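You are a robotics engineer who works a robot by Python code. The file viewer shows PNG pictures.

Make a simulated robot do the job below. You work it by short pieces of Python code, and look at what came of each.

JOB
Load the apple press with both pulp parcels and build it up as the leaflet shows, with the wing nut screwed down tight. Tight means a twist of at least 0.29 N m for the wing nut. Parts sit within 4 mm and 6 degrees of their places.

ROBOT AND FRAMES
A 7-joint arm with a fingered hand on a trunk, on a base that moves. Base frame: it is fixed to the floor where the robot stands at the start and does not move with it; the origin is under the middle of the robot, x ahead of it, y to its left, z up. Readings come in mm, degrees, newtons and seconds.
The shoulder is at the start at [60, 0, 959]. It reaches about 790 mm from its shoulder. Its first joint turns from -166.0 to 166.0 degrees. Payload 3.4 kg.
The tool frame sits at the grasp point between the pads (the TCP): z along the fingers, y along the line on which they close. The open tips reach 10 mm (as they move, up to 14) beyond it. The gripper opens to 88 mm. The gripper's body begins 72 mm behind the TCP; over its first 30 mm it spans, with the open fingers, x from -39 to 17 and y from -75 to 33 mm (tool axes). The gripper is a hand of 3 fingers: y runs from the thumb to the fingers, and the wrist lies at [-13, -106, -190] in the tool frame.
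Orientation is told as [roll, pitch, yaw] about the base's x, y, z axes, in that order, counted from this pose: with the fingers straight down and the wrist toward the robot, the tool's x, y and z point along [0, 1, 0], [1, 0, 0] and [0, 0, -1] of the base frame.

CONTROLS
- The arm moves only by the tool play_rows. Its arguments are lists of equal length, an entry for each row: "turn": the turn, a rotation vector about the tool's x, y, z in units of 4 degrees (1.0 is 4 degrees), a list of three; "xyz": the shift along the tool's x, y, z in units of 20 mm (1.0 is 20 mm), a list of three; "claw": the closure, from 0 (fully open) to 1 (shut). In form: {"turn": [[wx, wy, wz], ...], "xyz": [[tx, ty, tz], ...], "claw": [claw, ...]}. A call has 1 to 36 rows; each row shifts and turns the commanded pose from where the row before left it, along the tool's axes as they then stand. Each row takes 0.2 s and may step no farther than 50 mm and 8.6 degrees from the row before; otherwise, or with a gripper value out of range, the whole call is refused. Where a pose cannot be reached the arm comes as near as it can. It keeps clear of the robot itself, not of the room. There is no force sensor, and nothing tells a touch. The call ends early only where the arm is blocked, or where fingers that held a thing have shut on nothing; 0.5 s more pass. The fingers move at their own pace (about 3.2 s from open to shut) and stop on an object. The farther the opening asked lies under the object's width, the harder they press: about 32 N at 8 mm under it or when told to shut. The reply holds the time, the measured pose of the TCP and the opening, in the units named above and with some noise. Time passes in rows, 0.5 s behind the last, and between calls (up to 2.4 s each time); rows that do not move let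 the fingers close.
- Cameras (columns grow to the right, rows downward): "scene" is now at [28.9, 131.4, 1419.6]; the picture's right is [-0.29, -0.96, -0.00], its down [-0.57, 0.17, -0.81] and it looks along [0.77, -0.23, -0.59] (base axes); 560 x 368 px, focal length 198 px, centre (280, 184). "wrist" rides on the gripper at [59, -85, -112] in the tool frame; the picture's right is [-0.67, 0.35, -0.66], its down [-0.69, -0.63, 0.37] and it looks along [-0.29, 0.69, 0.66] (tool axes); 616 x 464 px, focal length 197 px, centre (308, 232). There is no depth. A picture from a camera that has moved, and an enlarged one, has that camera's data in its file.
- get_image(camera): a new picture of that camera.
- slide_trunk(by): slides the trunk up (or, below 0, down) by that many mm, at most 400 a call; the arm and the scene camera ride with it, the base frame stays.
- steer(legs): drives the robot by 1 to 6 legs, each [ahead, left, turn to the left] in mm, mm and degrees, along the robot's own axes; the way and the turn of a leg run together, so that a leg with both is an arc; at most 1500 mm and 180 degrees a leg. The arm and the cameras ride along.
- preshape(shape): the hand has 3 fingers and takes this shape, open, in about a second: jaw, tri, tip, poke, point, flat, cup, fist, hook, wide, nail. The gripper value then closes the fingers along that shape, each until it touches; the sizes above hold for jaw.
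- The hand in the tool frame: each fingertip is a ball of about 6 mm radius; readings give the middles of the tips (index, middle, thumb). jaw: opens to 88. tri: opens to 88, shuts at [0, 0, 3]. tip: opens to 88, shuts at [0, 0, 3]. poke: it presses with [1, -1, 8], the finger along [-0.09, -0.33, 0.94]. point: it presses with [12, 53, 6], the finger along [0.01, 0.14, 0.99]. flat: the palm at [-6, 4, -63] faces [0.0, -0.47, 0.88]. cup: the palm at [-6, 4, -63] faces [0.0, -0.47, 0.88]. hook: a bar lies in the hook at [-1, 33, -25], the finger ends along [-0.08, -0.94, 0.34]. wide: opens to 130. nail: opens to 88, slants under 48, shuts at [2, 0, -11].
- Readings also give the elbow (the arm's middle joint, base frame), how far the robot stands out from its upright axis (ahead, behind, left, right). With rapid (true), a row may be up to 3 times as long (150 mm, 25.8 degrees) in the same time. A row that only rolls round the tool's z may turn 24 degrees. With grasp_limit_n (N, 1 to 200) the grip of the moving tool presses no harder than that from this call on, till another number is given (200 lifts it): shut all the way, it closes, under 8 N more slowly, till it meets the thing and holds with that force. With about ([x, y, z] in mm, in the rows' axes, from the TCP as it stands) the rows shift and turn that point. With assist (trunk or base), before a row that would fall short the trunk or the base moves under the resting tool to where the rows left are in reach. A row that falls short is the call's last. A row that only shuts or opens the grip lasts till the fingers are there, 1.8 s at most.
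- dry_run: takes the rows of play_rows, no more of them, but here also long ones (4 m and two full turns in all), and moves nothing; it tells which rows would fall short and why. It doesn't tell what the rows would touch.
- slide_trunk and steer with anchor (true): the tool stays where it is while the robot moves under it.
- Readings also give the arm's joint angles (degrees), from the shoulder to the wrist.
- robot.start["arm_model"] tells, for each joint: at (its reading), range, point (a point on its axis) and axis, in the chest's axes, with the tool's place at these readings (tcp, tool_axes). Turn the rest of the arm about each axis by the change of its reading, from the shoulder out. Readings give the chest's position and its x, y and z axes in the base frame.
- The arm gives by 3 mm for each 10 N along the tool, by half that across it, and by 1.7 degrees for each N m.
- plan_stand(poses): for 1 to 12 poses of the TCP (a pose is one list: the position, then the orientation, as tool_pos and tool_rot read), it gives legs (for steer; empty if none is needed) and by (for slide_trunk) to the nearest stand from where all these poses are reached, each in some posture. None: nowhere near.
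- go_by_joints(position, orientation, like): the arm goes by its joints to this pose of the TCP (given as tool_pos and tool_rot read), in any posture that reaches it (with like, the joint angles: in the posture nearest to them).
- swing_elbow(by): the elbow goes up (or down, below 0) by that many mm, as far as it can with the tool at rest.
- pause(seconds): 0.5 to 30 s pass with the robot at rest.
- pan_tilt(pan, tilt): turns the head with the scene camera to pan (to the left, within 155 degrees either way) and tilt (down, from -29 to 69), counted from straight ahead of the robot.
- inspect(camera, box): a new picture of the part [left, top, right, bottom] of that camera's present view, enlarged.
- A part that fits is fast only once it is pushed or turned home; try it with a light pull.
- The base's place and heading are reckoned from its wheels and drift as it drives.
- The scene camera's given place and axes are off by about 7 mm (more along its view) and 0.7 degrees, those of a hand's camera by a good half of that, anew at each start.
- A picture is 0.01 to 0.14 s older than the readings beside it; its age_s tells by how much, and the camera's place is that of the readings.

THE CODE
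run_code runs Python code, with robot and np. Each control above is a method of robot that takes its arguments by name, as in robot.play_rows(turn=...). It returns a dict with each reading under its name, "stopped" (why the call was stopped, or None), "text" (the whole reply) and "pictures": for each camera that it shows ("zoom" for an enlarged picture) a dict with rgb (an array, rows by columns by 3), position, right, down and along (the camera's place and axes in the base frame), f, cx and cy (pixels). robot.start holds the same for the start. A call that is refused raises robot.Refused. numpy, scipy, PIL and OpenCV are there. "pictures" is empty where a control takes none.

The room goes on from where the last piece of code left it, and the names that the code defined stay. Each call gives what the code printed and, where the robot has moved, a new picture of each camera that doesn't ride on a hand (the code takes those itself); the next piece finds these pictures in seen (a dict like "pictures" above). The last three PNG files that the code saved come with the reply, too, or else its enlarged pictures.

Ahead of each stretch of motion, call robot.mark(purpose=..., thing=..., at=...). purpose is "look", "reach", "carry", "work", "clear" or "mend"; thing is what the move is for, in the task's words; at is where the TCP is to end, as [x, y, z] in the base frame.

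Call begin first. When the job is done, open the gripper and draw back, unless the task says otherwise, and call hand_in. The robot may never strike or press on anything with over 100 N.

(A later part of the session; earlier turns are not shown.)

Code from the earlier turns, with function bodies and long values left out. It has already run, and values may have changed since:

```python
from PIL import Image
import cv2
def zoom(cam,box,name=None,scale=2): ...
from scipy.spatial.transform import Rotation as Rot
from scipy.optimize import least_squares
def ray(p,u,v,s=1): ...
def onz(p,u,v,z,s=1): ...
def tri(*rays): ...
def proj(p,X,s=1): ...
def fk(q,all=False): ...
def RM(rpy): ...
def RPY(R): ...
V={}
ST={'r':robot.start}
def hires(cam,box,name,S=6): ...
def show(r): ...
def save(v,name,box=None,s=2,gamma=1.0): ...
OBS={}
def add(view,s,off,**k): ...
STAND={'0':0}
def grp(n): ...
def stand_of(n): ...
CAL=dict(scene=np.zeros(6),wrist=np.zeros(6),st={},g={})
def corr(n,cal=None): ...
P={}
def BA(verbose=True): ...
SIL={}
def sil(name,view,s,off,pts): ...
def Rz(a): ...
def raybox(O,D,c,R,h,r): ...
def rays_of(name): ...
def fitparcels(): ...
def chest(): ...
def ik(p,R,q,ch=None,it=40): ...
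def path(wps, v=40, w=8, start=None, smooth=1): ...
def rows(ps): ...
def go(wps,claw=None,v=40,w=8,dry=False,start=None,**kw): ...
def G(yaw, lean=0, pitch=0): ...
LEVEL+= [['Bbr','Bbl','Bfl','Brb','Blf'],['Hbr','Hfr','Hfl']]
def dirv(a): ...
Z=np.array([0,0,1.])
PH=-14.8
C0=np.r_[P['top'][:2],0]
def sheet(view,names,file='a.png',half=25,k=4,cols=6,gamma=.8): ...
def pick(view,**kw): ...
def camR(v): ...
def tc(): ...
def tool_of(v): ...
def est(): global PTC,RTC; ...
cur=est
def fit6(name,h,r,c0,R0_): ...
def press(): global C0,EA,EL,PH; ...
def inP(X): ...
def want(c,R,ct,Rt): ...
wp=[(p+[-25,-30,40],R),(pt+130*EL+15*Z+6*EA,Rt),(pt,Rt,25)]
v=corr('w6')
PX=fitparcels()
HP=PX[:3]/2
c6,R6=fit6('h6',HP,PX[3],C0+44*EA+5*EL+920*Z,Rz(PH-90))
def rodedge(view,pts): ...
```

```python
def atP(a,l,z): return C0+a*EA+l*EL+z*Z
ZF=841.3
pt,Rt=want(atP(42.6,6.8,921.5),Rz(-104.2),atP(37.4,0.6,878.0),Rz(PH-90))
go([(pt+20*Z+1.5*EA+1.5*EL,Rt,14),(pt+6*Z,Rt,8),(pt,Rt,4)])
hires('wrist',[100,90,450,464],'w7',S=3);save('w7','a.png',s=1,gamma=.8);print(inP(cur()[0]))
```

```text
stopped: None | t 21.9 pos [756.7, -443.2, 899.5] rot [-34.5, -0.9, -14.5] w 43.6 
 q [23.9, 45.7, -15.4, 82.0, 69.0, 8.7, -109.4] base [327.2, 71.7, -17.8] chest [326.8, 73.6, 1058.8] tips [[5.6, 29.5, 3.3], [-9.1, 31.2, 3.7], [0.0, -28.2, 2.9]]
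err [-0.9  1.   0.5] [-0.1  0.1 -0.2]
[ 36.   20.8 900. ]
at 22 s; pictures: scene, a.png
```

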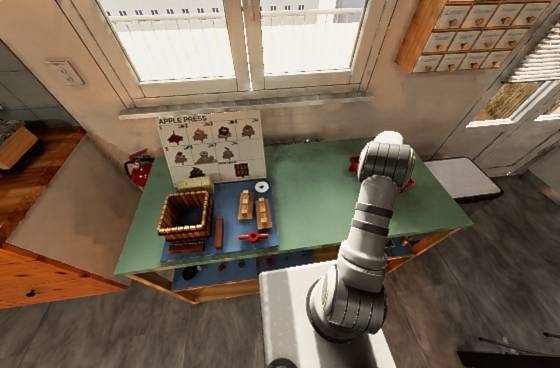

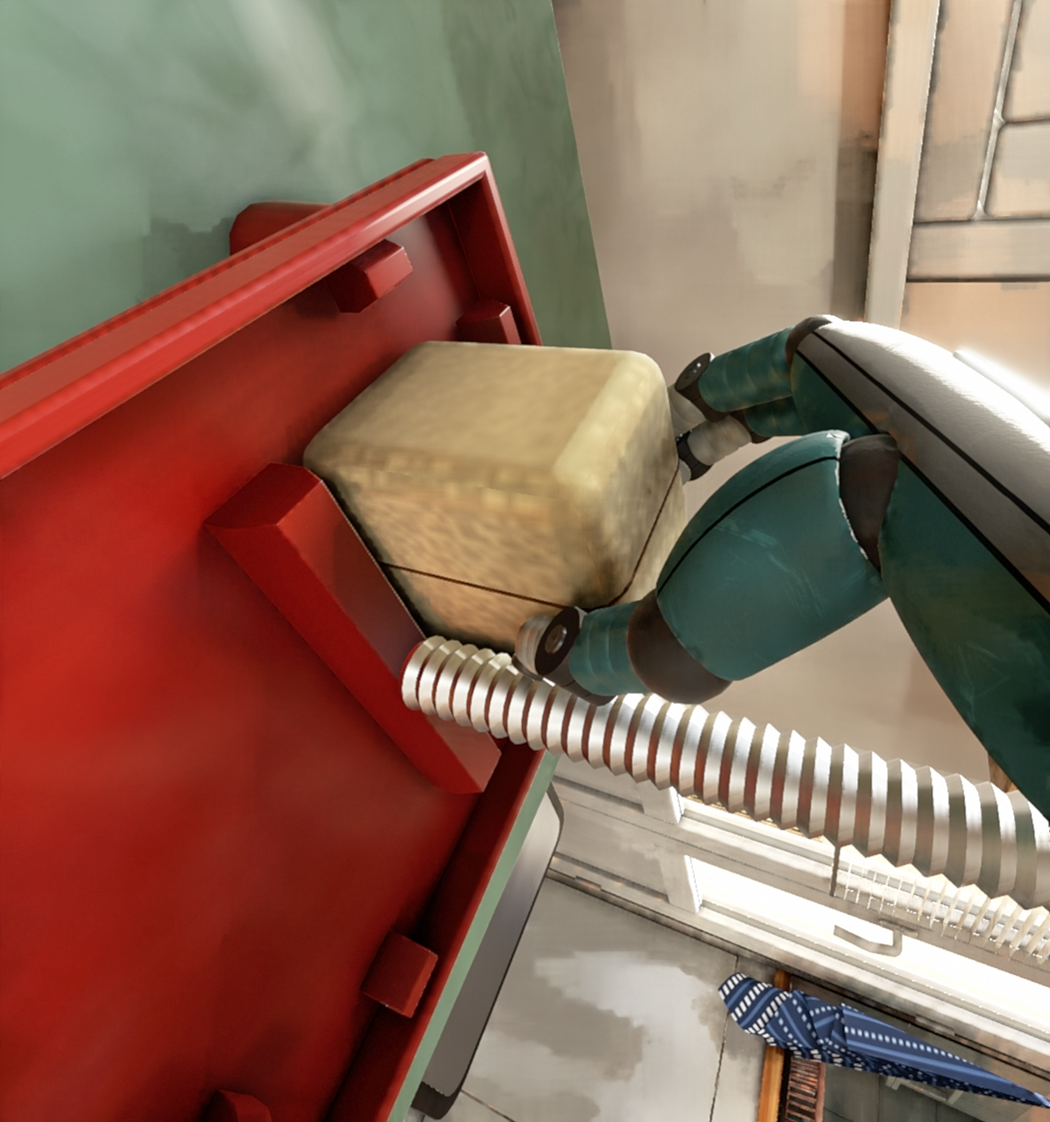

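```python
add('w7',1,(0,0),LBob=(404,247),LBib=(413,270),LBif=(378,298),LBof=(366,274),RFib=(428,949),RFob=(439,954),RFof=(412,1018),RFif=(401,1015),Pbl=(487,152),Rbl=(321,479),Rfl=(276,523),Rfl0=(203,523),Rfr=(484,794))
BA([]);press()
sil('h7','w7',1,(0,0),[(470,342),(590,348),(645,355),(670,410),(684,500),(390,367),(335,417),(303,457),(686,720)][:-1])
c7,R7=fit6('h7',HP,PX[3],atP(37,0,879),Rz(PH-90));print(inP(c7))
def carry(c,R,va,vb):
    a,b=corr(va),corr(vb);D=camR(b)@camR(a).T;return b['position']+D@(c-a['position']),D@R
c,R=carry(atP(42.6,6.8,921.5),Rz(-104.2),'w6','w7');print(inP(c),Rot.from_matrix(R).as_euler('xyz',degrees=True))
```

```text
cost 84.3 336
scene [-1.57  0.39 -4.41  0.31  0.58  0.74] [1.19 1.55 1.32 0.08 0.1  0.09]
wrist [ 0.85 -0.72 -0.55  0.19  0.31 -0.42] [1.34 0.92 0.69 0.09 0.08 0.09]
{0: array([-1.18,  0.18,  0.23])}
s0m 0.7 []; s0p 0.84 []; s1m 0.51 []; s1p 0.85 []; s2 0.39 []; w0m 0.95 [('LAbr', 3.1)]; w1m 0.66 []; w1p 0.57 []; w2 0.63 []; w6 1.38 []; w7 1.36 []; 
press [ 716.7 -452.9    0. ] -15.0 top [ 716.7 -453.  1015.1] rim 856.1
h7 c [ 753.1 -463.2  877.2] rpy [   0.9    0.1 -103.7] rms 0.10
[ 37.8  -0.5 877.2]
[ 35.9   0.8 878. ] [  -0.1   -0.1 -105.3]
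at 22 s; pictures: none, as the robot has not moved
```

```python
p5,R5t=tool_of('w5')
for nm,b_,z in [('idx outer',(338,420),-28),('mid outer',(306,375),-30)]:
    o,d=ray(corr('s5'),*b_,2);o=R5t.T@(o-p5);d=R5t.T@d;print(nm,o+d*(z-o[2])/d[2])
p,R=cur()
robot.mark(purpose='clear',thing='first pulp parcel',at=(p-70*R[:,2]).tolist())
go([(p+1*EL,R)]*4+[(p+3*EL-10*R[:,2],R),(p+5*EL-30*R[:,2],R),(p+8*EL-70*R[:,2],R)],claw=.32)
hires('wrist',[100,90,450,464],'w8',S=3);save('w8','a.png',s=1,gamma=.8)
```

```text
idx outer [  2.9  43.  -28. ]
mid outer [-11.8  51.5 -30. ]
stopped: None | t 25.6 pos [767.2, -398.4, 955.7] rot [-34.5, -0.9, -14.5] w 62.7 
 q [6.5, 36.8, -31.5, 89.9, 59.3, 13.0, -92.2] base [327.2, 71.7, -17.8] chest [326.6, 74.1, 1058.8] tips [[5.6, 36.5, 4.0], [-8.9, 36.1, 4.9], [0.0, -37.6, 2.8]]
err [-0.4 -0.9 -1.7] [0. 0. 0.]
at 26 s; pictures: scene, a.png
```

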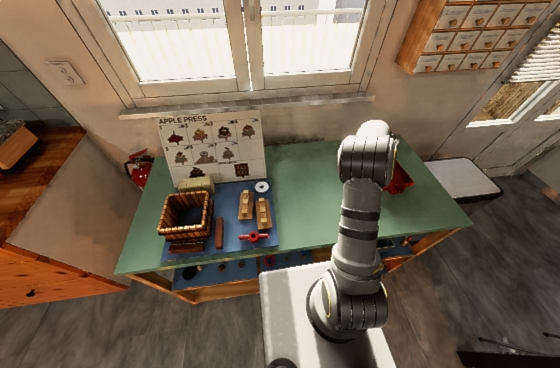

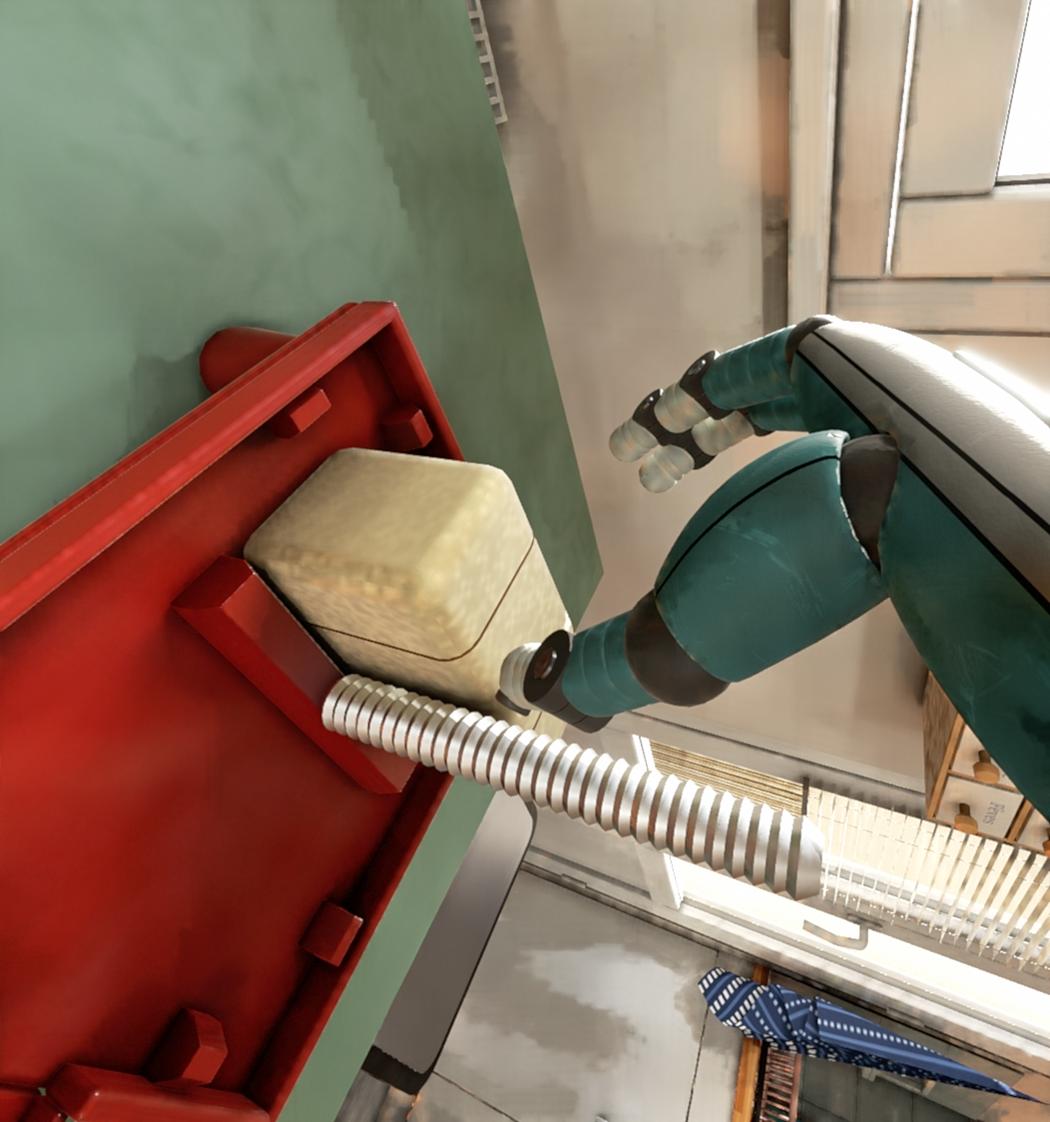

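```python
add('w8',1,(0,0),LBob=(321,388),LBib=(330,405),LBif=(300,431),LBof=(290,413),RFib=(353,917),RFob=(363,922),RFof=(338,967),RFif=(327,963),Pbl=(395,302),Rbl=(254,571),Rfl=(219,607),Rfl0=(171,604),Rfr=(401,794))
BA([]);press();PX=fitparcels()
Y2=PX[9]-90
g2=np.r_[PX[7:9],P['matbr'][2]+75.5-17.5]-23.5*dirv(PX[9]);Rg2=G(Y2,-8,-8)
robot.mark(purpose='reach',thing='second pulp parcel',at=g2.tolist())
wp=[(g2+85*Z-60*dirv(PX[9]),Rg2),(g2+50*Z,Rg2,30)]
T,X=rows(path(wp+[(g2,Rg2)]));tx=robot.dry_run(turn=T,xyz=X,claw=[.25]*len(T))['text'];print(tx)
if tx.startswith('every'):
    go(wp,claw=.25)
    hires('wrist',[60,40,410,400],'w9',S=3);hires('scene',[335,130,428,208],'s9')
    save('w9','a.png',s=1,gamma=.8);save('s9','b.png',gamma=.8)
```

```text
cost 94.8 362
scene [-1.78  0.74 -3.81  0.31  0.58  0.75] [1.19 1.54 1.31 0.08 0.1  0.09]
wrist [ 0.37 -0.57  0.12  0.19  0.32 -0.4 ] [1.33 0.92 0.65 0.09 0.08 0.09]
{0: array([-1.38,  0.24,  0.23])}
s0m 0.7 []; s0p 0.85 []; s1m 0.51 []; s1p 0.83 []; s2 0.39 []; w0m 0.95 [('LAbr', 3.1)]; w1m 0.66 []; w1p 0.59 []; w2 0.63 []; w6 1.45 []; w7 1.47 [('LBof', 3.0)]; w8 0.95 []; 
press [ 716.8 -452.9    0. ] -15.02 top [ 716.9 -453.  1014.2] rim 855.3
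dims,r [127.3  53.4  75.7   9.2] p1 [926.  197.3 -18.5] p2 [1000.   297.7   74.5] rms 0.6207671953624753 zmat 790.8277247990501
every row is in reach
fingertips at the last pose, as now bent (base frame): [[1032.0, 271.0, 853.0], [1028.0, 257.0, 851.0], [961.0, 285.0, 843.0]]
stopped: None | t 30.9 pos [995.1, 274.9, 901.9] rot [8.1, -8.1, -15.6] w 68.4 
 q [-73.5, 72.3, -66.0, 63.8, 56.0, 32.4, 20.9] base [327.2, 71.7, -17.8] chest [327.0, 75.5, 1058.9] tips [[5.2, 38.7, 3.8], [-8.5, 38.5, 4.3], [-0.3, -40.1, 2.9]]
err [ 1.  -0.5  2.7] [ 0.1 -0.1 -0.1]
at 31 s; pictures: scene, a.png, b.png
```

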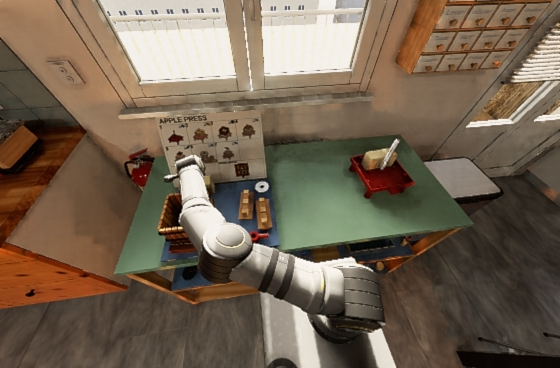

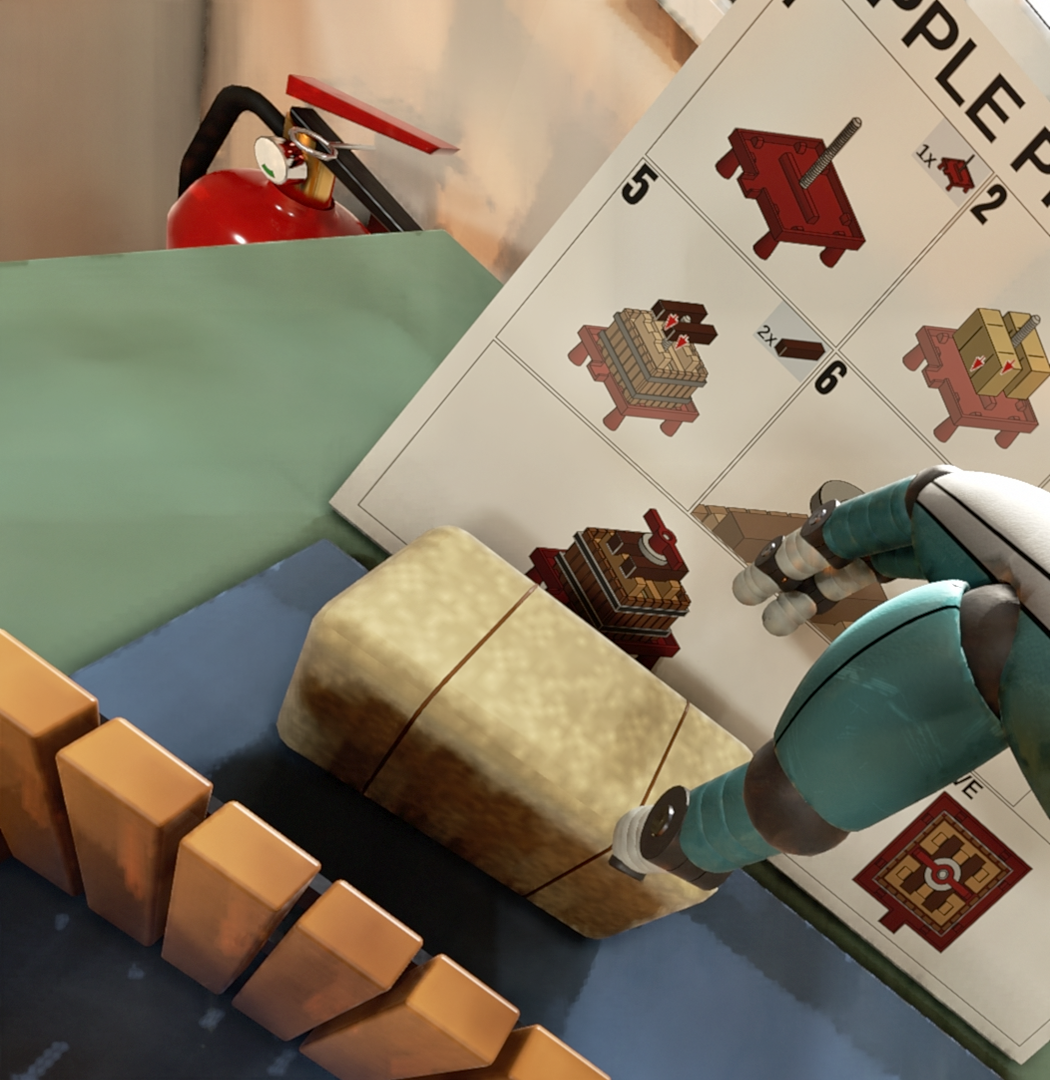

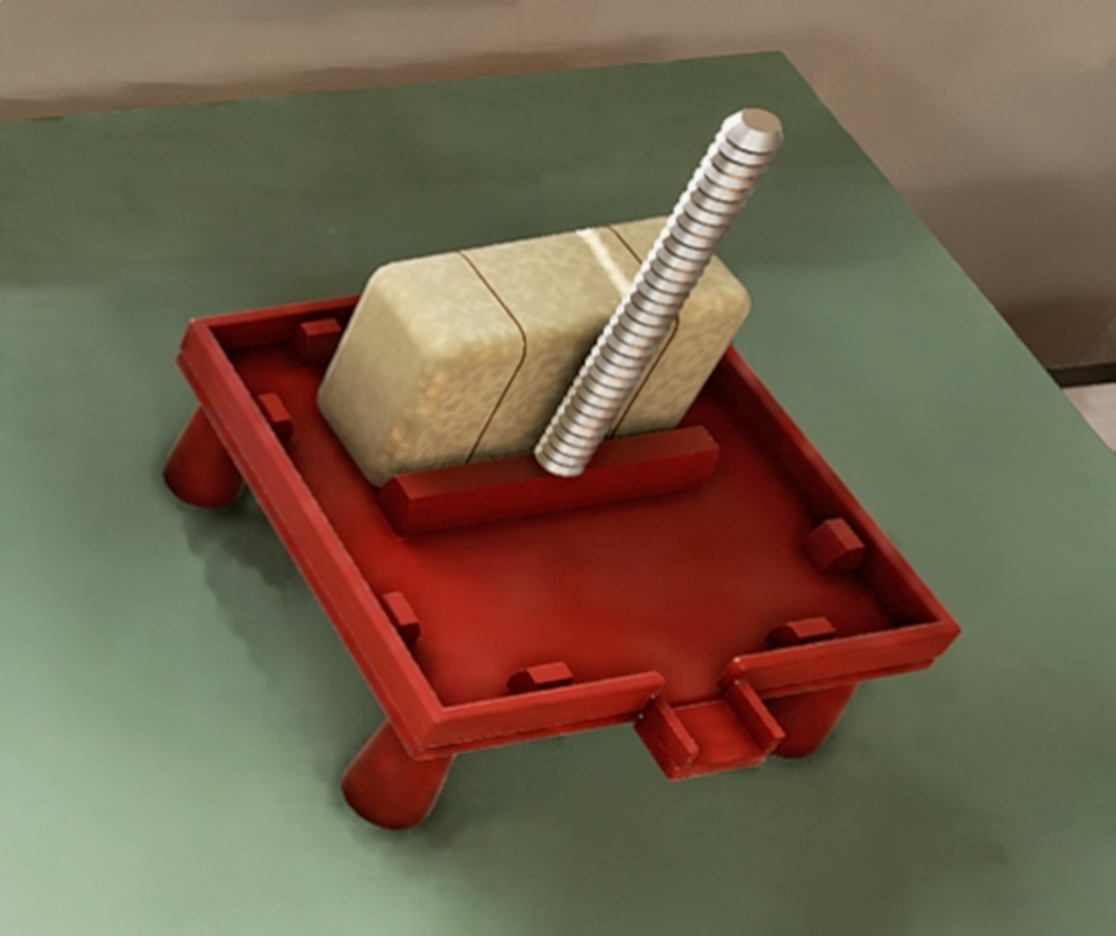

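```python
add('w9',1,(0,0),Atl=(944,790),Atr=(1032,869),Abr=(941,953),Abl=(852,876),Ac=(941,874),LAbr=(1022,1033),L7br=(1018,805))
add('s9',2,(0,0),top=(758,121),Pbl=(191,320),Pfr=(960,629),Tbr=(781,51),Rbl=(395,476),Rbr=(701,426),Rfr=(719,447),RFob=(842,518),RFof=(865,546),LFib=(400,591),LBib=(275,393),FLir=(564,661))
BA([]);press()
sil('p2','w9',1,(0,0),[(350,587),(410,542),(446,526),(500,564),(600,636),(720,727),(305,645),(277,727),(320,769),(430,835),(560,922),(598,939),(670,915)])
PX=fitparcels();HP=PX[:3]/2
sil('q1','w8',1,(0,0),[(280,512),(325,463),(350,448),(400,454),(470,462),(500,470),(525,520),(565,603),(244,550)])
sil('q1','s9',2,(0,0),[(420,258),(530,238),(640,218),(381,267),(355,312),(330,368),(317,402),(345,452),(730,272),(750,302),(720,362),(690,410)])
def fit3(name,h,r,c0,yaw):
    O,D=rays_of(name)
    def res(x): return raybox(O,D,c0+[x[0],x[1],0],Rz(yaw+x[2]),h,r)
    s=least_squares(res,np.full(3,.1),loss='soft_l1',f_scale=.6,jac=lambda x:np.stack([(res(x+e*.02)-res(x-e*.02))/.04 for e in np.eye(3)],1))
    print(name,'in press',inP(c0+[s.x[0],s.x[1],0]),'dyaw %.1f'%s.x[2],'res',s.fun)
fit3('q1',HP,PX[3],atP(37,0,ZF+HP[2]),PH-90)
print(ST['r']['elbow'],cur()[0],CAL['g']['w9'])
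```

```text
cost 132.3 400
scene [-2.09  0.83 -4.57  0.34  0.55  0.7 ] [1.15 1.41 1.04 0.08 0.08 0.06]
wrist [ 0.9  -1.05  0.18  0.23  0.32 -0.45] [1.09 0.51 0.64 0.06 0.07 0.05]
{0: array([-1.58, -0.25,  0.24])}
s0m 0.7 []; s0p 0.86 []; s1m 0.52 []; s1p 0.8 []; s2 0.38 []; s9 0.56 []; w0m 1.11 [('LAbr', 3.9)]; w1m 0.69 []; w1p 0.62 []; w2 0.8 []; w6 1.47 []; w7 1.46 [('LBof', 3.0)]; w8 0.96 []; w9 4.1 [('LAbr', 10.1)]; 
press [ 717.7 -452.9    0. ] -14.94 top [ 717.7 -452.9 1014.7] rim 855.5
dims,r [127.3  53.2  75.9   9.2] p1 [926.2 198.  -18.6] p2 [999.9 298.3  74.7] rms 0.6641618396843443 zmat 790.6963874121809
q1 in press [ 35.4   1.8 879.3] dyaw 1.5 res [-1.6 -0.7  0.1  0.2  0.5 -0.4 -1.5  0.3 -0.8 -0.4  0.1  0.6 -0.1  0.3 -0.   0.3  1.  -0.6 -0.6  0.4  0.6]
[550.1, 242.8, 1124.7] [994.7 274.6 901.6] [ 0.3 -0.  -0.2 -0.   0.   0. ]
at 31 s; pictures: none, as the robot has not moved
```

```python
OBS.pop(('w9','LAbr'));OBS.pop(('w0m','LAbr'))
import io,contextlib
def BAq():
    f=io.StringIO()
    with contextlib.redirect_stdout(f): BA([])
    L=f.getvalue().split('\n');print(L[0],L[3],[s for s in L[4].split('; ') if "('" in s]);press()
BAq();PX=fitparcels();HP=PX[:3]/2
def vline(obs):
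    A=[];b=[]
    for v,s,off,u,w in obs:
        o,d=ray(corr(v),u/s+off[0],w/s+off[1]);n=np.cross(d,Z)[:2];n/=np.linalg.norm(n);A.append(n);b.append(n@o[:2])
    x=np.linalg.lstsq(np.array(A),np.array(b),rcond=None)[0];return np.r_[x,0],np.array(A)@x-b
o0=(0,0)
X,e=vline([('s9',2,o0,515,374),('s9',2,o0,472,458),('w8',1,o0,425,656),('w8',1,o0,315,626)]);print('placed string',inP(X),e)
X,e=vline([('w3',1.5,o0,350,668),('w3',1.5,o0,620,698),('w1m',1,o0,268,290),('w1m',1,o0,293,410),('w2',2/3,o0,365,547),('w2',2/3,o0,440,557)]);print('orig string',Rz(PX[6]).T@(X-np.r_[PX[4:6],0]),e)
zt=P['matbr'][2]+PX[2]+.4
print([Rz(PX[6]).T@(onz(corr('s1m'),u/2,v/2+360,zt)-np.r_[PX[4:6],0]) for u,v in [(940,287),(940,148)]])
print([Rz(PX[9]).T@(onz(corr('s1m'),u/2,v/2+360,zt)-np.r_[PX[7:9],0]) for u,v in [(502,185),(682,160)]])
print([Rz(PX[9]).T@(onz(corr('w9'),u,v,zt)-np.r_[PX[7:9],0]) for u,v in [(520,602),(470,655),(680,723),(660,768)]])
zt=ZF+PX[2]+.4
print([inP(onz(corr('s9'),u/2,v/2,zt)) for u,v in [(470,263),(512,317),(616,234),(636,256)]])
print([inP(onz(corr('w8'),u,v,zt)) for u,v in [(528,552),(485,630)]])
fit3('q1',HP,PX[3],atP(37,0,ZF+HP[2]),PH-90)
hires('wrist',[335,295,410,365],'w9z');save('w9z','a.png',s=2.5,gamma=.7)
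```

```text
cost 103.3 396 {0: array([-1.44, -0.39,  0.23])} ["w7 1.46 [('LBof', 3.0)]"]
press [ 718.  -452.8    0. ] -14.91 top [ 718.  -452.9 1015.3] rim 856.1
dims,r [127.2  53.2  76.    9.2] p1 [926.2 198.3 -18.6] p2 [999.9 298.6  74.6] rms 0.7146713904642268 zmat 791.3676455263355
placed string [10.1 28.4  0. ] [ 0.5 -0.5  0.2 -0.2]
orig string [-29.4 -25.8   0. ] [ 0.2  0.2 -0.3  0.3  0.1 -0.5]
[array([-30.2,  -1.7, 867.7]), array([ 29.8,   0.5, 867.7])]
[array([ 29.2,   2.4, 867.7]), array([-30.4,   3. , 867.7])]
[array([ 28.4, -12.3, 867.7]), array([ 28.3,  10.4, 867.7]), array([-30.6, -12.4, 867.7]), array([-30.9,   4.2, 867.7])]
[array([ 49.2,  32.9, 917.7]), array([ 20.7,  32.1, 917.7]), array([ 52.7, -26.5, 917.7]), array([ 40.6, -27.3, 917.7])]
[array([ 49.1,  34.4, 917.7]), array([ 20.3,  33. , 917.7])]
q1 in press [ 35.9   1.3 879.3] dyaw 1.4 res [-1.5 -0.6  0.1  0.1  0.4 -0.4 -1.5  0.4 -0.5 -0.4  0.1  0.6 -0.1  0.3  0.   0.3  1.1 -0.5 -0.5  0.5  0.7]
at 31 s; pictures: a.png
```

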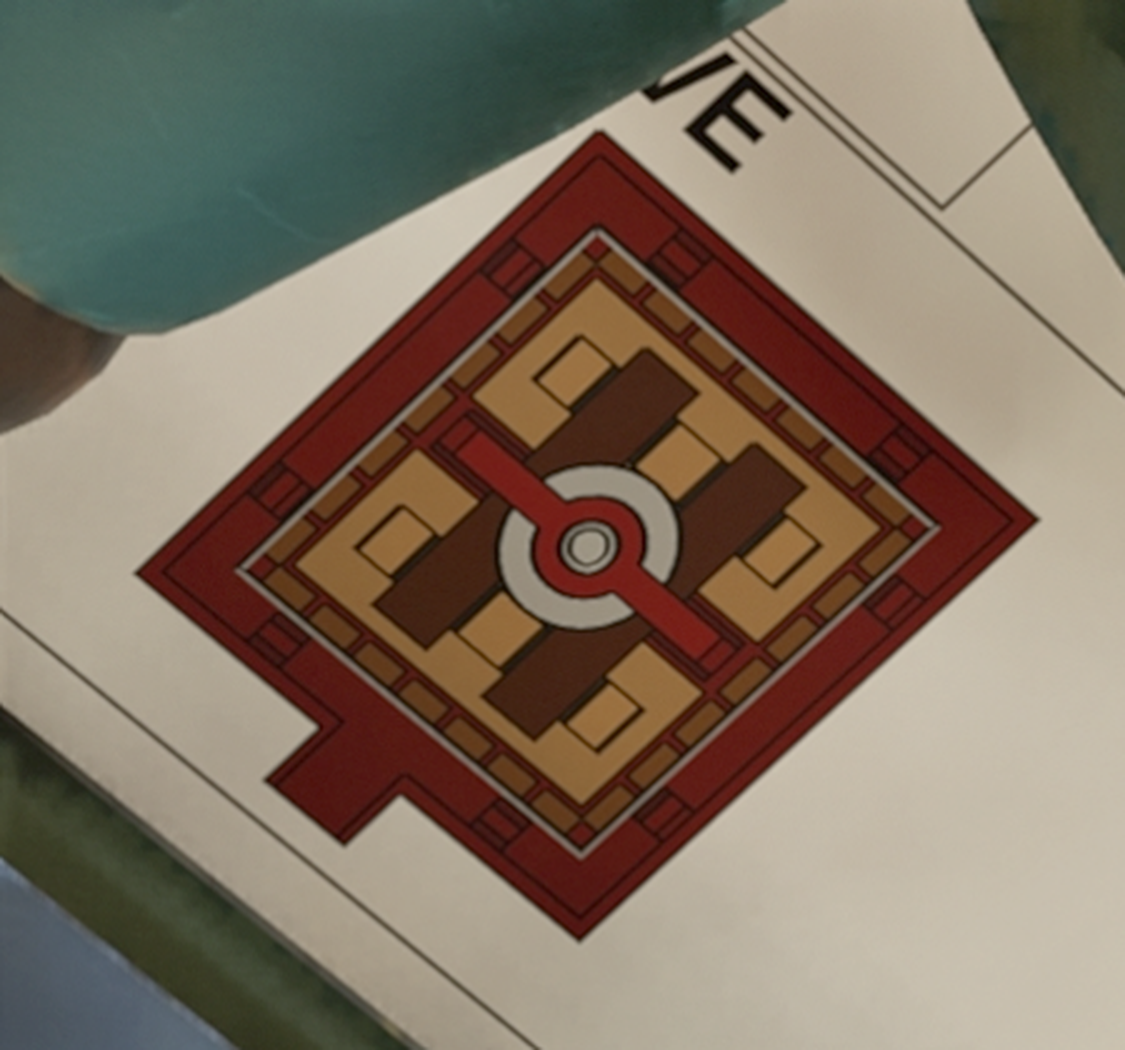

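```python
src=np.float32([(600,131),(1038,519),(580,940),(137,573)])/2.5-.5
k=5;dst=np.float32([(-99,-99),(99,-99),(99,99),(-99,99)])*k+500-.5
im=cv2.warpPerspective((255*(V['w9z']['rgb']/255.)**.6).astype(np.uint8),cv2.getPerspectiveTransform(src,dst),(1000,1000),flags=cv2.INTER_CUBIC)
Image.fromarray(im).save('a.png')
def hline(obs,ax):
    # horizontal line along ax: returns (coordinate across, z)
    n2=np.cross(Z,ax);A=[];b=[]
    for v,s,off,u,w in obs:
        o,d=ray(corr(v),u/s+off[0],w/s+off[1]);n=np.cross(d,ax);n/=np.linalg.norm(n);A.append([n@n2,n[2]]);b.append(n@o)
    x=np.linalg.lstsq(np.array(A),np.array(b),rcond=None)[0];return x[0]*n2+x[1]*Z,np.array(A)@x-b
X,e=hline([('s1m',2,(0,360),940,287),('s0m',2,o0,830,701),('w3',1.5,o0,765,520),('w3',1.5,o0,720,630),('w2',2/3,o0,500,515),('w1m',1,o0,180,180)],dirv(PX[6]+90));print((X-np.r_[PX[4:6],0])@dirv(PX[6]),X[2]-P['matbr'][2],e)
X,e=hline([('s9',2,o0,470,263),('s9',2,o0,512,317),('w8',1,o0,528,552),('w8',1,o0,485,630),('w7',1,o0,665,497),('w7',1,o0,638,560)],EA);print((X-C0)@EL,X[2],e)
print(inP(P['Rfl0']),inP(P['Rfr0']))
print('rib back bottom',inP(tri(ray(corr('w6'),135,477),ray(corr('w7'),270,462),ray(corr('w8'),219,555))[0]))
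c,R=fit6('q1',HP,PX[3],atP(37,0,ZF+HP[2]),Rz(PH-90));print(inP(c))
```

```text
-30.780963205894185 76.08073861472701 [-0.6 -0.4  0.6 -0.1 -0.   0.5]
31.014105388056276 915.9310116138794 [ 0.3 -0.3  0.4 -0.3 -0.2  0.1]
[ -9.1  61.4 841. ] [-10.1 -61.9 843. ]
rib back bottom [  7.9  62.4 841.4]
q1 c [ 754.3 -462.8  877.3] rpy [   0.6   -1.8 -104.1] rms 0.52
[ 37.6  -0.3 877.3]
at 31 s; pictures: a.png
```

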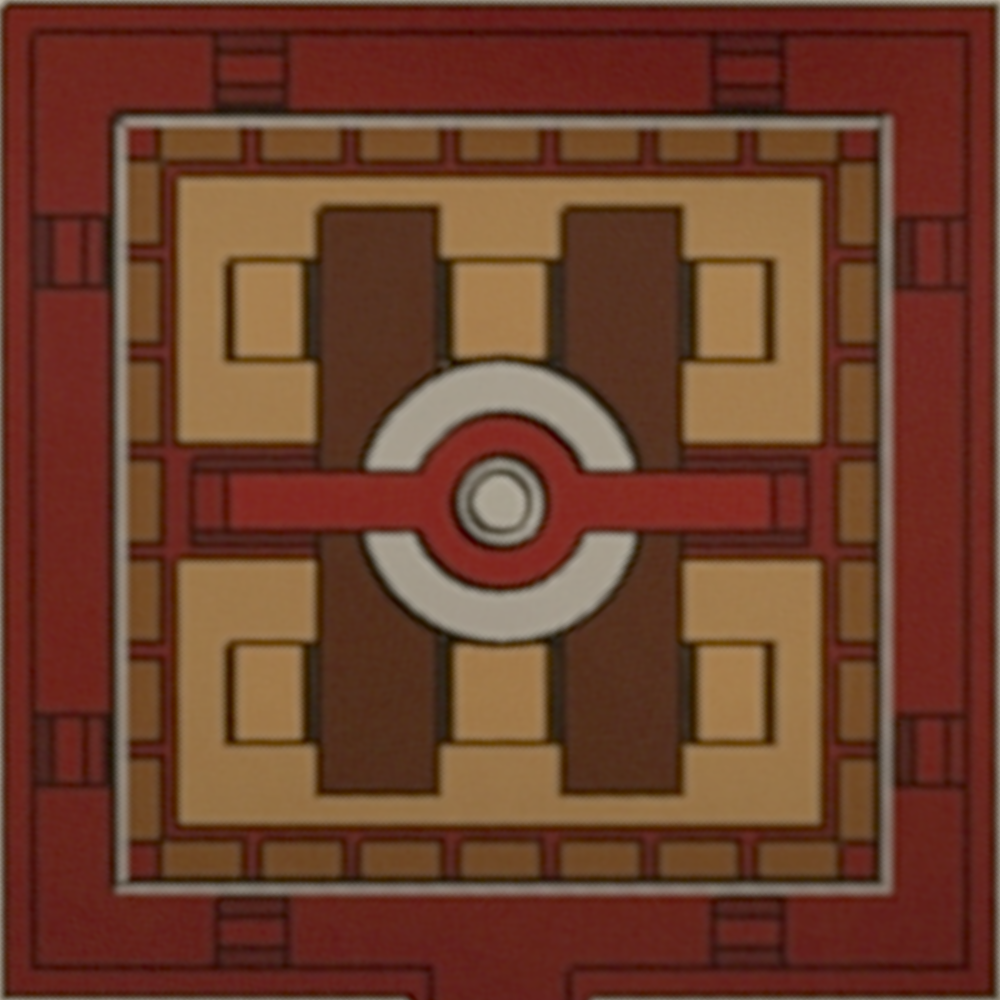

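```python
ZF=840.2;Y2=PX[9]-90
g2=np.r_[PX[7:9],P['matbr'][2]+75.5-17.5]-24*dirv(PX[9])-0.5*dirv(Y2);Rg2=G(Y2,-8,-8)
go([(g2+25*Z,Rg2,15),(g2,Rg2,10)],claw=.25)
go([(g2,Rg2)]*2,claw=.62)
hires('wrist',[60,40,410,400],'w10',S=3)
robot.mark(purpose='carry',thing='second pulp parcel',at=atP(-37.5,-24,898).tolist())
p,R=cur()
go([(p+6*Z,R),(p+20*Z,R),(p+40*Z,R)])
hires('wrist',[60,40,410,400],'w11',S=3)
Image.fromarray(np.hstack([V['w10']['rgb'][280:,200:],V['w11']['rgb'][280:,200:]])).save('a.png')
```

```text
stopped: None | t 32.3 pos [993.5, 275.5, 849.3] rot [8.1, -8.1, -15.6] w 68.4 
 q [-72.5, 77.0, -62.2, 63.7, 57.1, 26.7, 21.7] base [327.2, 71.7, -17.8] chest [327.1, 75.5, 1058.9] tips [[5.2, 38.7, 3.8], [-8.5, 38.5, 4.3], [-0.3, -40.1, 2.9]]
err [ 0.7 -0.6 -0.7] [ 0.1 -0.1 -0.2]
stopped: None | t 33.2 pos [992.6, 275.9, 847.9] rot [7.9, -7.9, -15.0] w 48.4 
 q [-72.4, 76.6, -61.7, 63.9, 57.2, 26.5, 20.8] base [327.2, 71.7, -17.8] chest [327.1, 75.5, 1058.9] tips [[4.9, 29.9, 3.6], [-8.9, 30.6, 2.9], [-0.2, -31.0, 3.6]]
err [-0.4  0.2 -1.4] [-0.   0.1  0.3]
stopped: None | t 34.4 pos [994.5, 276.0, 888.3] rot [7.8, -8.0, -15.0] w 39.3 
 q [-73.2, 72.5, -63.8, 64.2, 54.7, 30.4, 21.1] base [327.2, 71.7, -17.8] chest [327.5, 75.7, 1058.8] tips [[4.8, 28.4, 2.6], [-8.4, 29.3, 2.8], [-0.6, -31.4, 3.0]]
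err [1.4 0.5 0.6] [-0.1 -0.  -0. ]
at 34 s; pictures: scene, a.png
```

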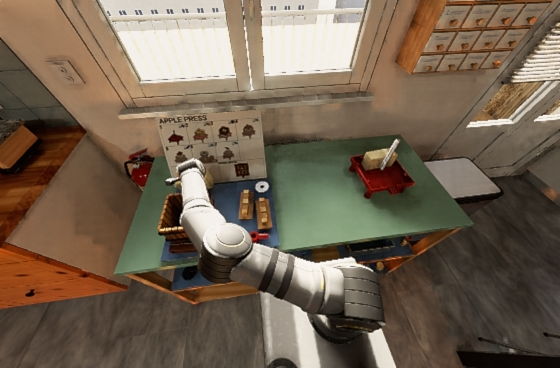

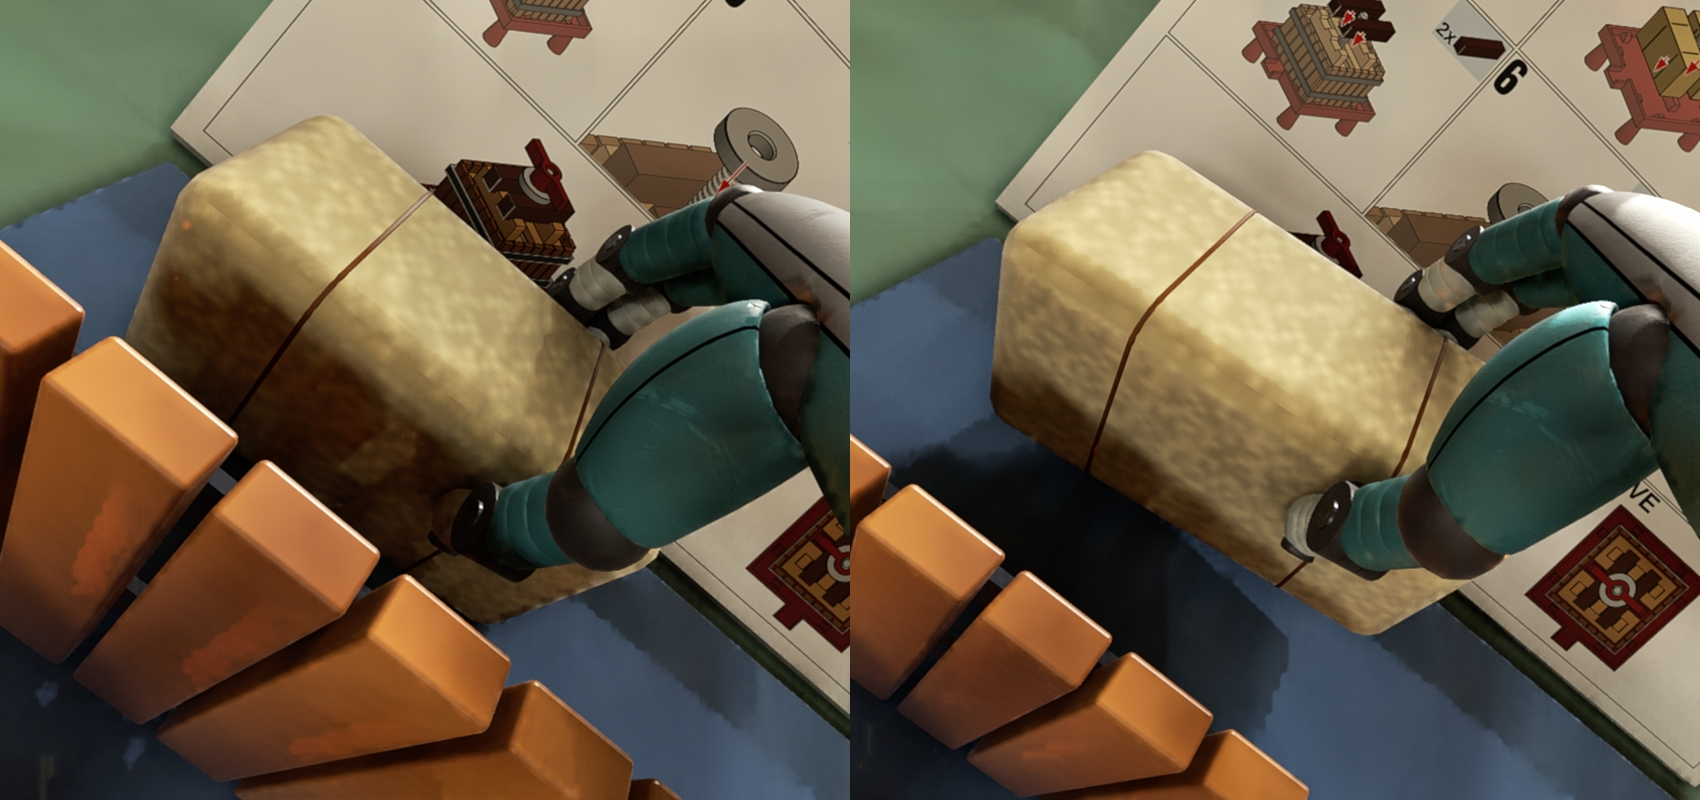

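```python
def fitp(name,c0,R0_,h=None,r=None):
    h=HP if h is None else h;r=r or PX[3]
    O,D=rays_of(name);S=[(sg,rays_of(name+k)) for k,sg in(('+',1),('-',-1)) if name+k in SIL]
    def res(x):
        c=c0+x[:3];R=Rot.from_rotvec(np.radians(x[3:])).as_matrix()@R0_;o=[raybox(O,D,c,R,h,r)]
        for sg,(Os,Ds) in S:
            a=(Os-c)@R;d=Ds@R;X=a+d*((sg*29.8-a[:,0])/d[:,0])[:,None];q=np.abs(X[:,1:])-(h[1:]-r)
            e=np.linalg.norm(np.maximum(q,0),axis=1)+np.minimum(q.max(1),0)-r-.1
            n=np.where((q[:,0]>q[:,1]),np.abs(d[:,1]),np.abs(d[:,2]));o.append(e*np.abs(d[:,0])/np.hypot(d[:,0],n))
        return np.r_[np.concatenate(o),x*.002]
    s=least_squares(res,np.full(6,.1),loss='soft_l1',f_scale=.6,jac=lambda x:np.stack([(res(x+e*.02)-res(x-e*.02))/.04 for e in np.eye(6)],1))
    c=c0+s.x[:3];R=Rot.from_rotvec(np.radians(s.x[3:])).as_matrix()@R0_
    print(name,'c',c,'rpy',Rot.from_matrix(R).as_euler('xyz',degrees=True),'res',s.fun[:-6]);return c,R
sil('h10','w10',1,(200,280),[(220,160),(290,126),(380,151),(480,234),(580,320),(165,235),(135,320),(530,610),(620,577)])
sil('h11','w11',1,(200-850,280),[(1040,208),(1120,162),(1200,176),(1320,253),(1460,347),(999,275),(992,375),(1030,437),(1150,508),(1320,613),(1400,623),(1460,591)])
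c10,R10=fit6('h10',HP,PX[3],np.r_[PX[7:9],829],Rz(PX[9]));print(PX[7:])
c11,R11=fit6('h11',HP,PX[3],np.r_[PX[7:9],865],Rz(PX[9]))
sil('h11+','w11',1,(200-850,280),[(1235,229),(1175,286),(1123,365),(1095,450)]);sil('h11-','w11',1,(200-850,280),[(1440,360),(1410,440),(1290,573)])
c11,R11=fitp('h11',c11,R11)
p,R=cur();print('TCP in parcel',R11.T@(p-c11))
pt,Rt=want(c11,R11,atP(-37.5,0,ZF+38),Rz(PH+90));print(inP(pt),RPY(Rt))
c,A=chest()
for s in (0,50,80): print(s,ik(pt,Rt,[40,60,-20,60,40,40,-80],(c-s*A[:,1],A)))
```

```text
h10 c [1000.5  297.2  828.2] rpy [-1.2  1.2 73. ] rms 0.23
[999.9 298.6  74.6]
h11 c [998.8 295.  865.7] rpy [-3.4  9.5 73.5] rms 0.26
h11 c [999.  294.9 865.4] rpy [-3.3  9.2 73.7] res [ 0.4 -0.  -0.5  0.2  0.  -0.1  0.4  0.  -0.4 -0.   0.5  0.3 -0.1 -0.1 -0.5 -0.2 -0.2 -0.1 -0.5]
TCP in parcel [-22.7  -1.6  19.8]
[-35.9 -22.7 898. ] [ 17.1  -4.9 -14.9]
0 (array([ 55.5,  81.9,  -7.8,  13.8,  52.8,  78.1, -62. ]), np.float64(2.7790379618026853))
50 (array([ 50.8,  59.4,  -5.5,  55.2,  54.9,  64.8, -75.3]), np.float64(0.03243385991700215))
80 (array([ 48.9,  52.7,  -4.5,  67.1,  56.4,  60. , -78.7]), np.float64(0.005704350528620713))
at 34 s; pictures: none, as the robot has not moved
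```

```python
p,R=cur()
go([(p+35*Z-25*dirv(PX[9]),R),(atP(-75,230,950),Rt)],v=38)
r=show(robot.steer(legs=[[0,-70,0]]))
hires('scene',[320,130,413,215],'s12');save('s12','b.png',gamma=.8)
for i in range(12,200): STAND[str(i)]=2
w=robot.get_image(camera='wrist')['pictures']['wrist'];save(w,'a.png',s=1.5)
```

```text
stopped: None | t 39.0 pos [701.9, -211.4, 951.3] rot [17.3, -4.5, -14.8] w 39.9 
 q [-5.9, 22.6, -52.1, 116.9, 77.8, 58.0, -90.1] base [327.2, 71.7, -17.8] chest [326.4, 74.4, 1057.4] tips [[4.8, 28.4, 2.6], [-7.9, 27.8, 2.7], [-0.6, -31.4, 3.0]]
err [-2.2  0.1  1.2] [0.2 0.3 0.2]
stopped: None | t 40.3 pos [680.7, -277.4, 951.9] rot [17.3, -4.5, -14.9] w 40.0 
 q [-5.9, 22.6, -52.0, 116.9, 77.8, 57.9, -90.0] base [305.8, 6.2, -17.3] chest [304.8, 6.6, 1058.4] tips [[4.8, 28.4, 2.6], [-7.9, 27.8, 2.7], [0.7, -31.3, 3.0]]
at 40 s; pictures: scene, b.png, a.png
```

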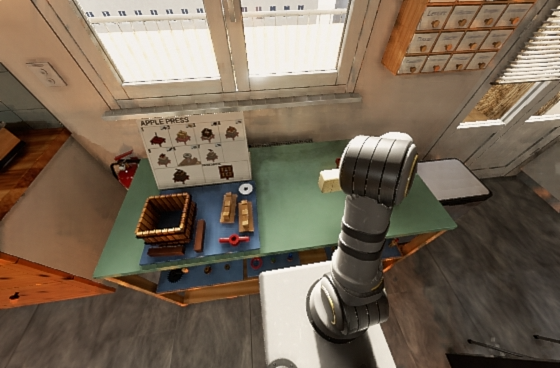

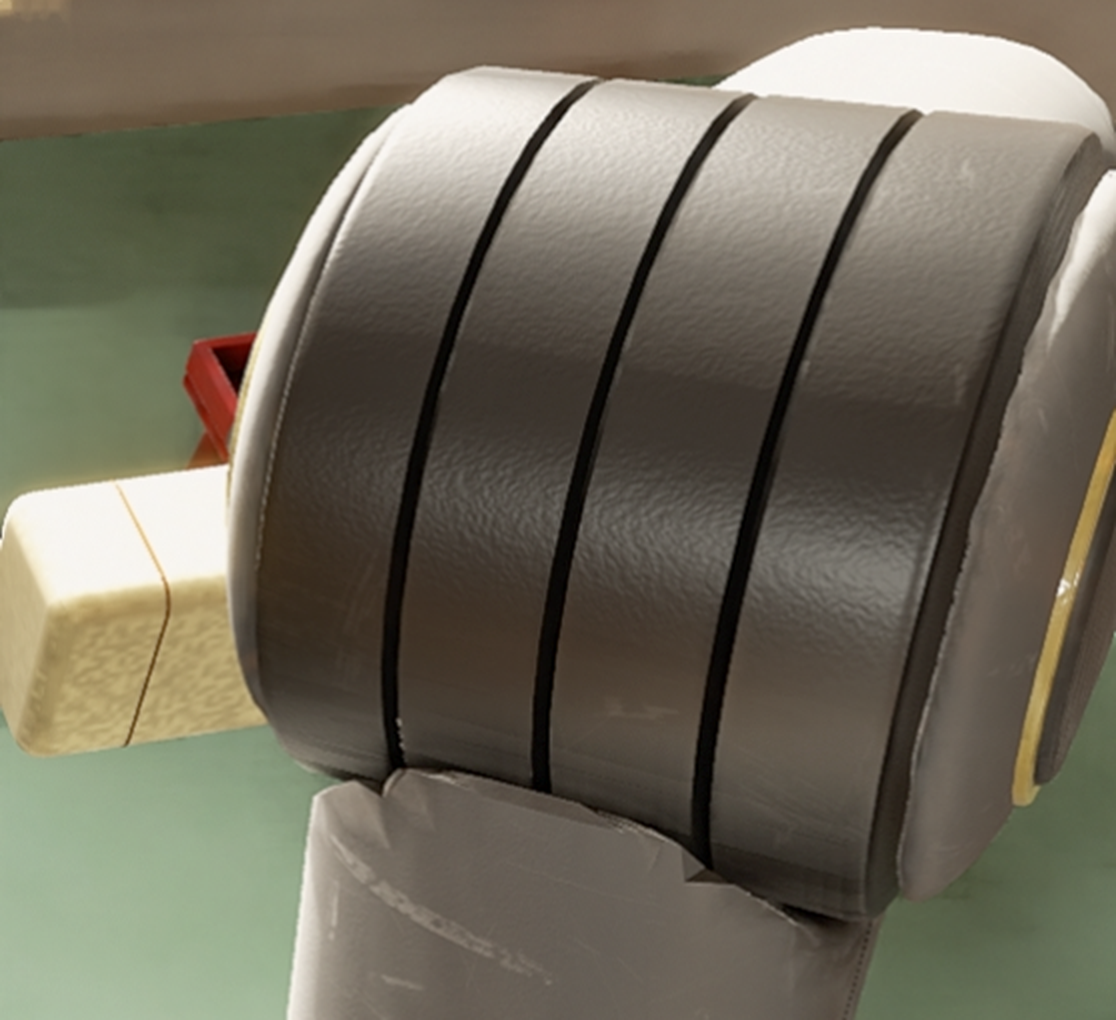

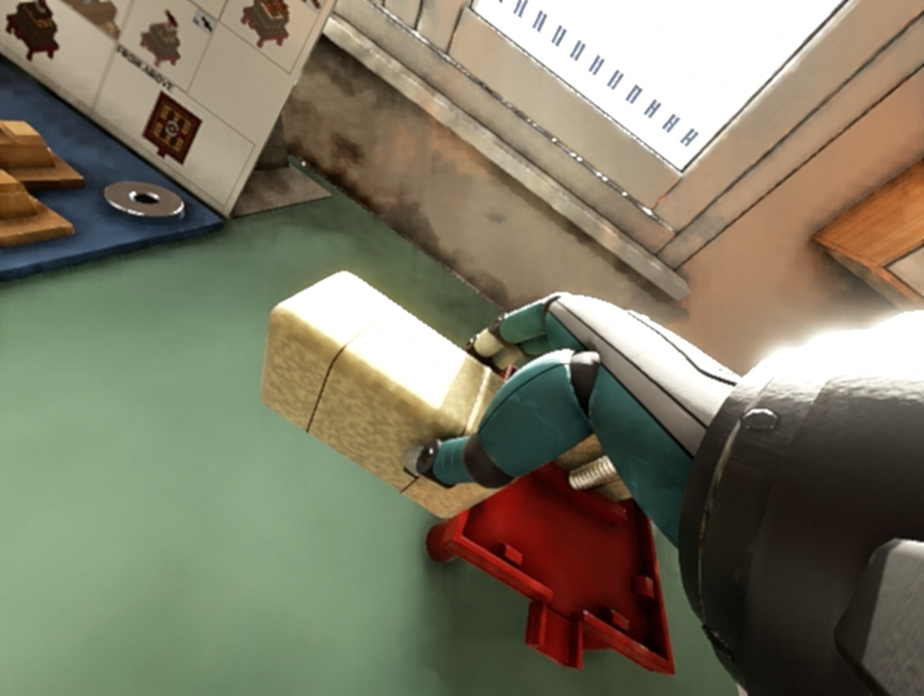

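```python
STAND.clear();STAND['0']=0
for i in range(1,12):STAND[str(i)]=3
hires('scene',[125,112,265,268],'s12m');hires('wrist',[160,170,460,464],'w12',S=4)
def automatch(src,dst,names=None,half=12,srch=14,thr=.9,normal=None):
    a=corr(src);b=corr(dst);ga=cv2.cvtColor(a['rgb'],cv2.COLOR_RGB2GRAY).astype(np.float32);gb=cv2.cvtColor(b['rgb'],cv2.COLOR_RGB2GRAY).astype(np.float32);out=[]
    for (v,n),uv in list(OBS.items()):
        if v!=src or n not in P or (names and n not in names):continue
        nn=Z if not(n[0]=='A' or n in('LTR','LTL','L4tr','L4br','L7br','LAtr','LAbr')) else np.r_[-.866*dirv(-17.8)[:2],.5]
        o,d=ray(a,*uv);X=o+d*((P[n]-o)@d);u0=proj(b,X)[0]
        if not(half+srch<u0[0]<gb.shape[1]-half-srch and half+srch<u0[1]<gb.shape[0]-half-srch):continue
        gy,gx=np.mgrid[-half:half+1,-half:half+1]
        D=b['along']+np.outer((u0[0]+gx.ravel()-b['cx'])/b['f'],b['right'])+np.outer((u0[1]+gy.ravel()-b['cy'])/b['f'],b['down'])
        W=b['position']+D*(((X-b['position'])@nn)/(D@nn))[:,None];m=(proj(a,W)-.5).astype(np.float32).reshape(2*half+1,2*half+1,2)
        T=cv2.remap(ga,m[...,0],m[...,1],cv2.INTER_LINEAR);I=cv2.getRectSubPix(gb,(2*(half+srch)+1,)*2,tuple(map(float,u0-.5)))
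        C=cv2.matchTemplate(I,T,cv2.TM_CCOEFF_NORMED);y,x=np.unravel_index(C.argmax(),C.shape)
        if C[y,x]<thr or min(x,y)==0 or max(x,y)==2*srch:continue
        dx=.5*(C[y,x-1]-C[y,x+1])/(C[y,x-1]-2*C[y,x]+C[y,x+1]);dy=.5*(C[y-1,x]-C[y+1,x])/(C[y-1,x]-2*C[y,x]+C[y+1,x])
        OBS[(dst,n)]=(u0[0]+x+dx-srch,u0[1]+y+dy-srch);out.append((x+dx-srch,y+dy-srch))
    print(dst,len(out),'matched, mean shift',np.mean(out,0) if out else None)
automatch('s1m','s12m');automatch('s9','s12',['Pbl'])
BAq()
sheet('w12',[n for n in P if n[:2] in('FL','FR','RF') or n in('Pfl','Pfr','Rfr','Rbr')],cols=6);save('w12','b.png',(0,0,900,800),s=1)
```

```text
s12m 30 matched, mean shift [-0.2 -0.3]
s12 0 matched, mean shift None
cost 112.1 456 {0: array([-1.83,  0.43,  0.19]), 3: array([-0.37,  0.52, -0.03])} ["w7 1.46 [('LBof', 3.0)]"]
press [ 717.3 -452.5    0. ] -14.94 top [ 717.3 -452.6 1015.2] rim 856.0
at 40 s; pictures: a.png, b.png
```

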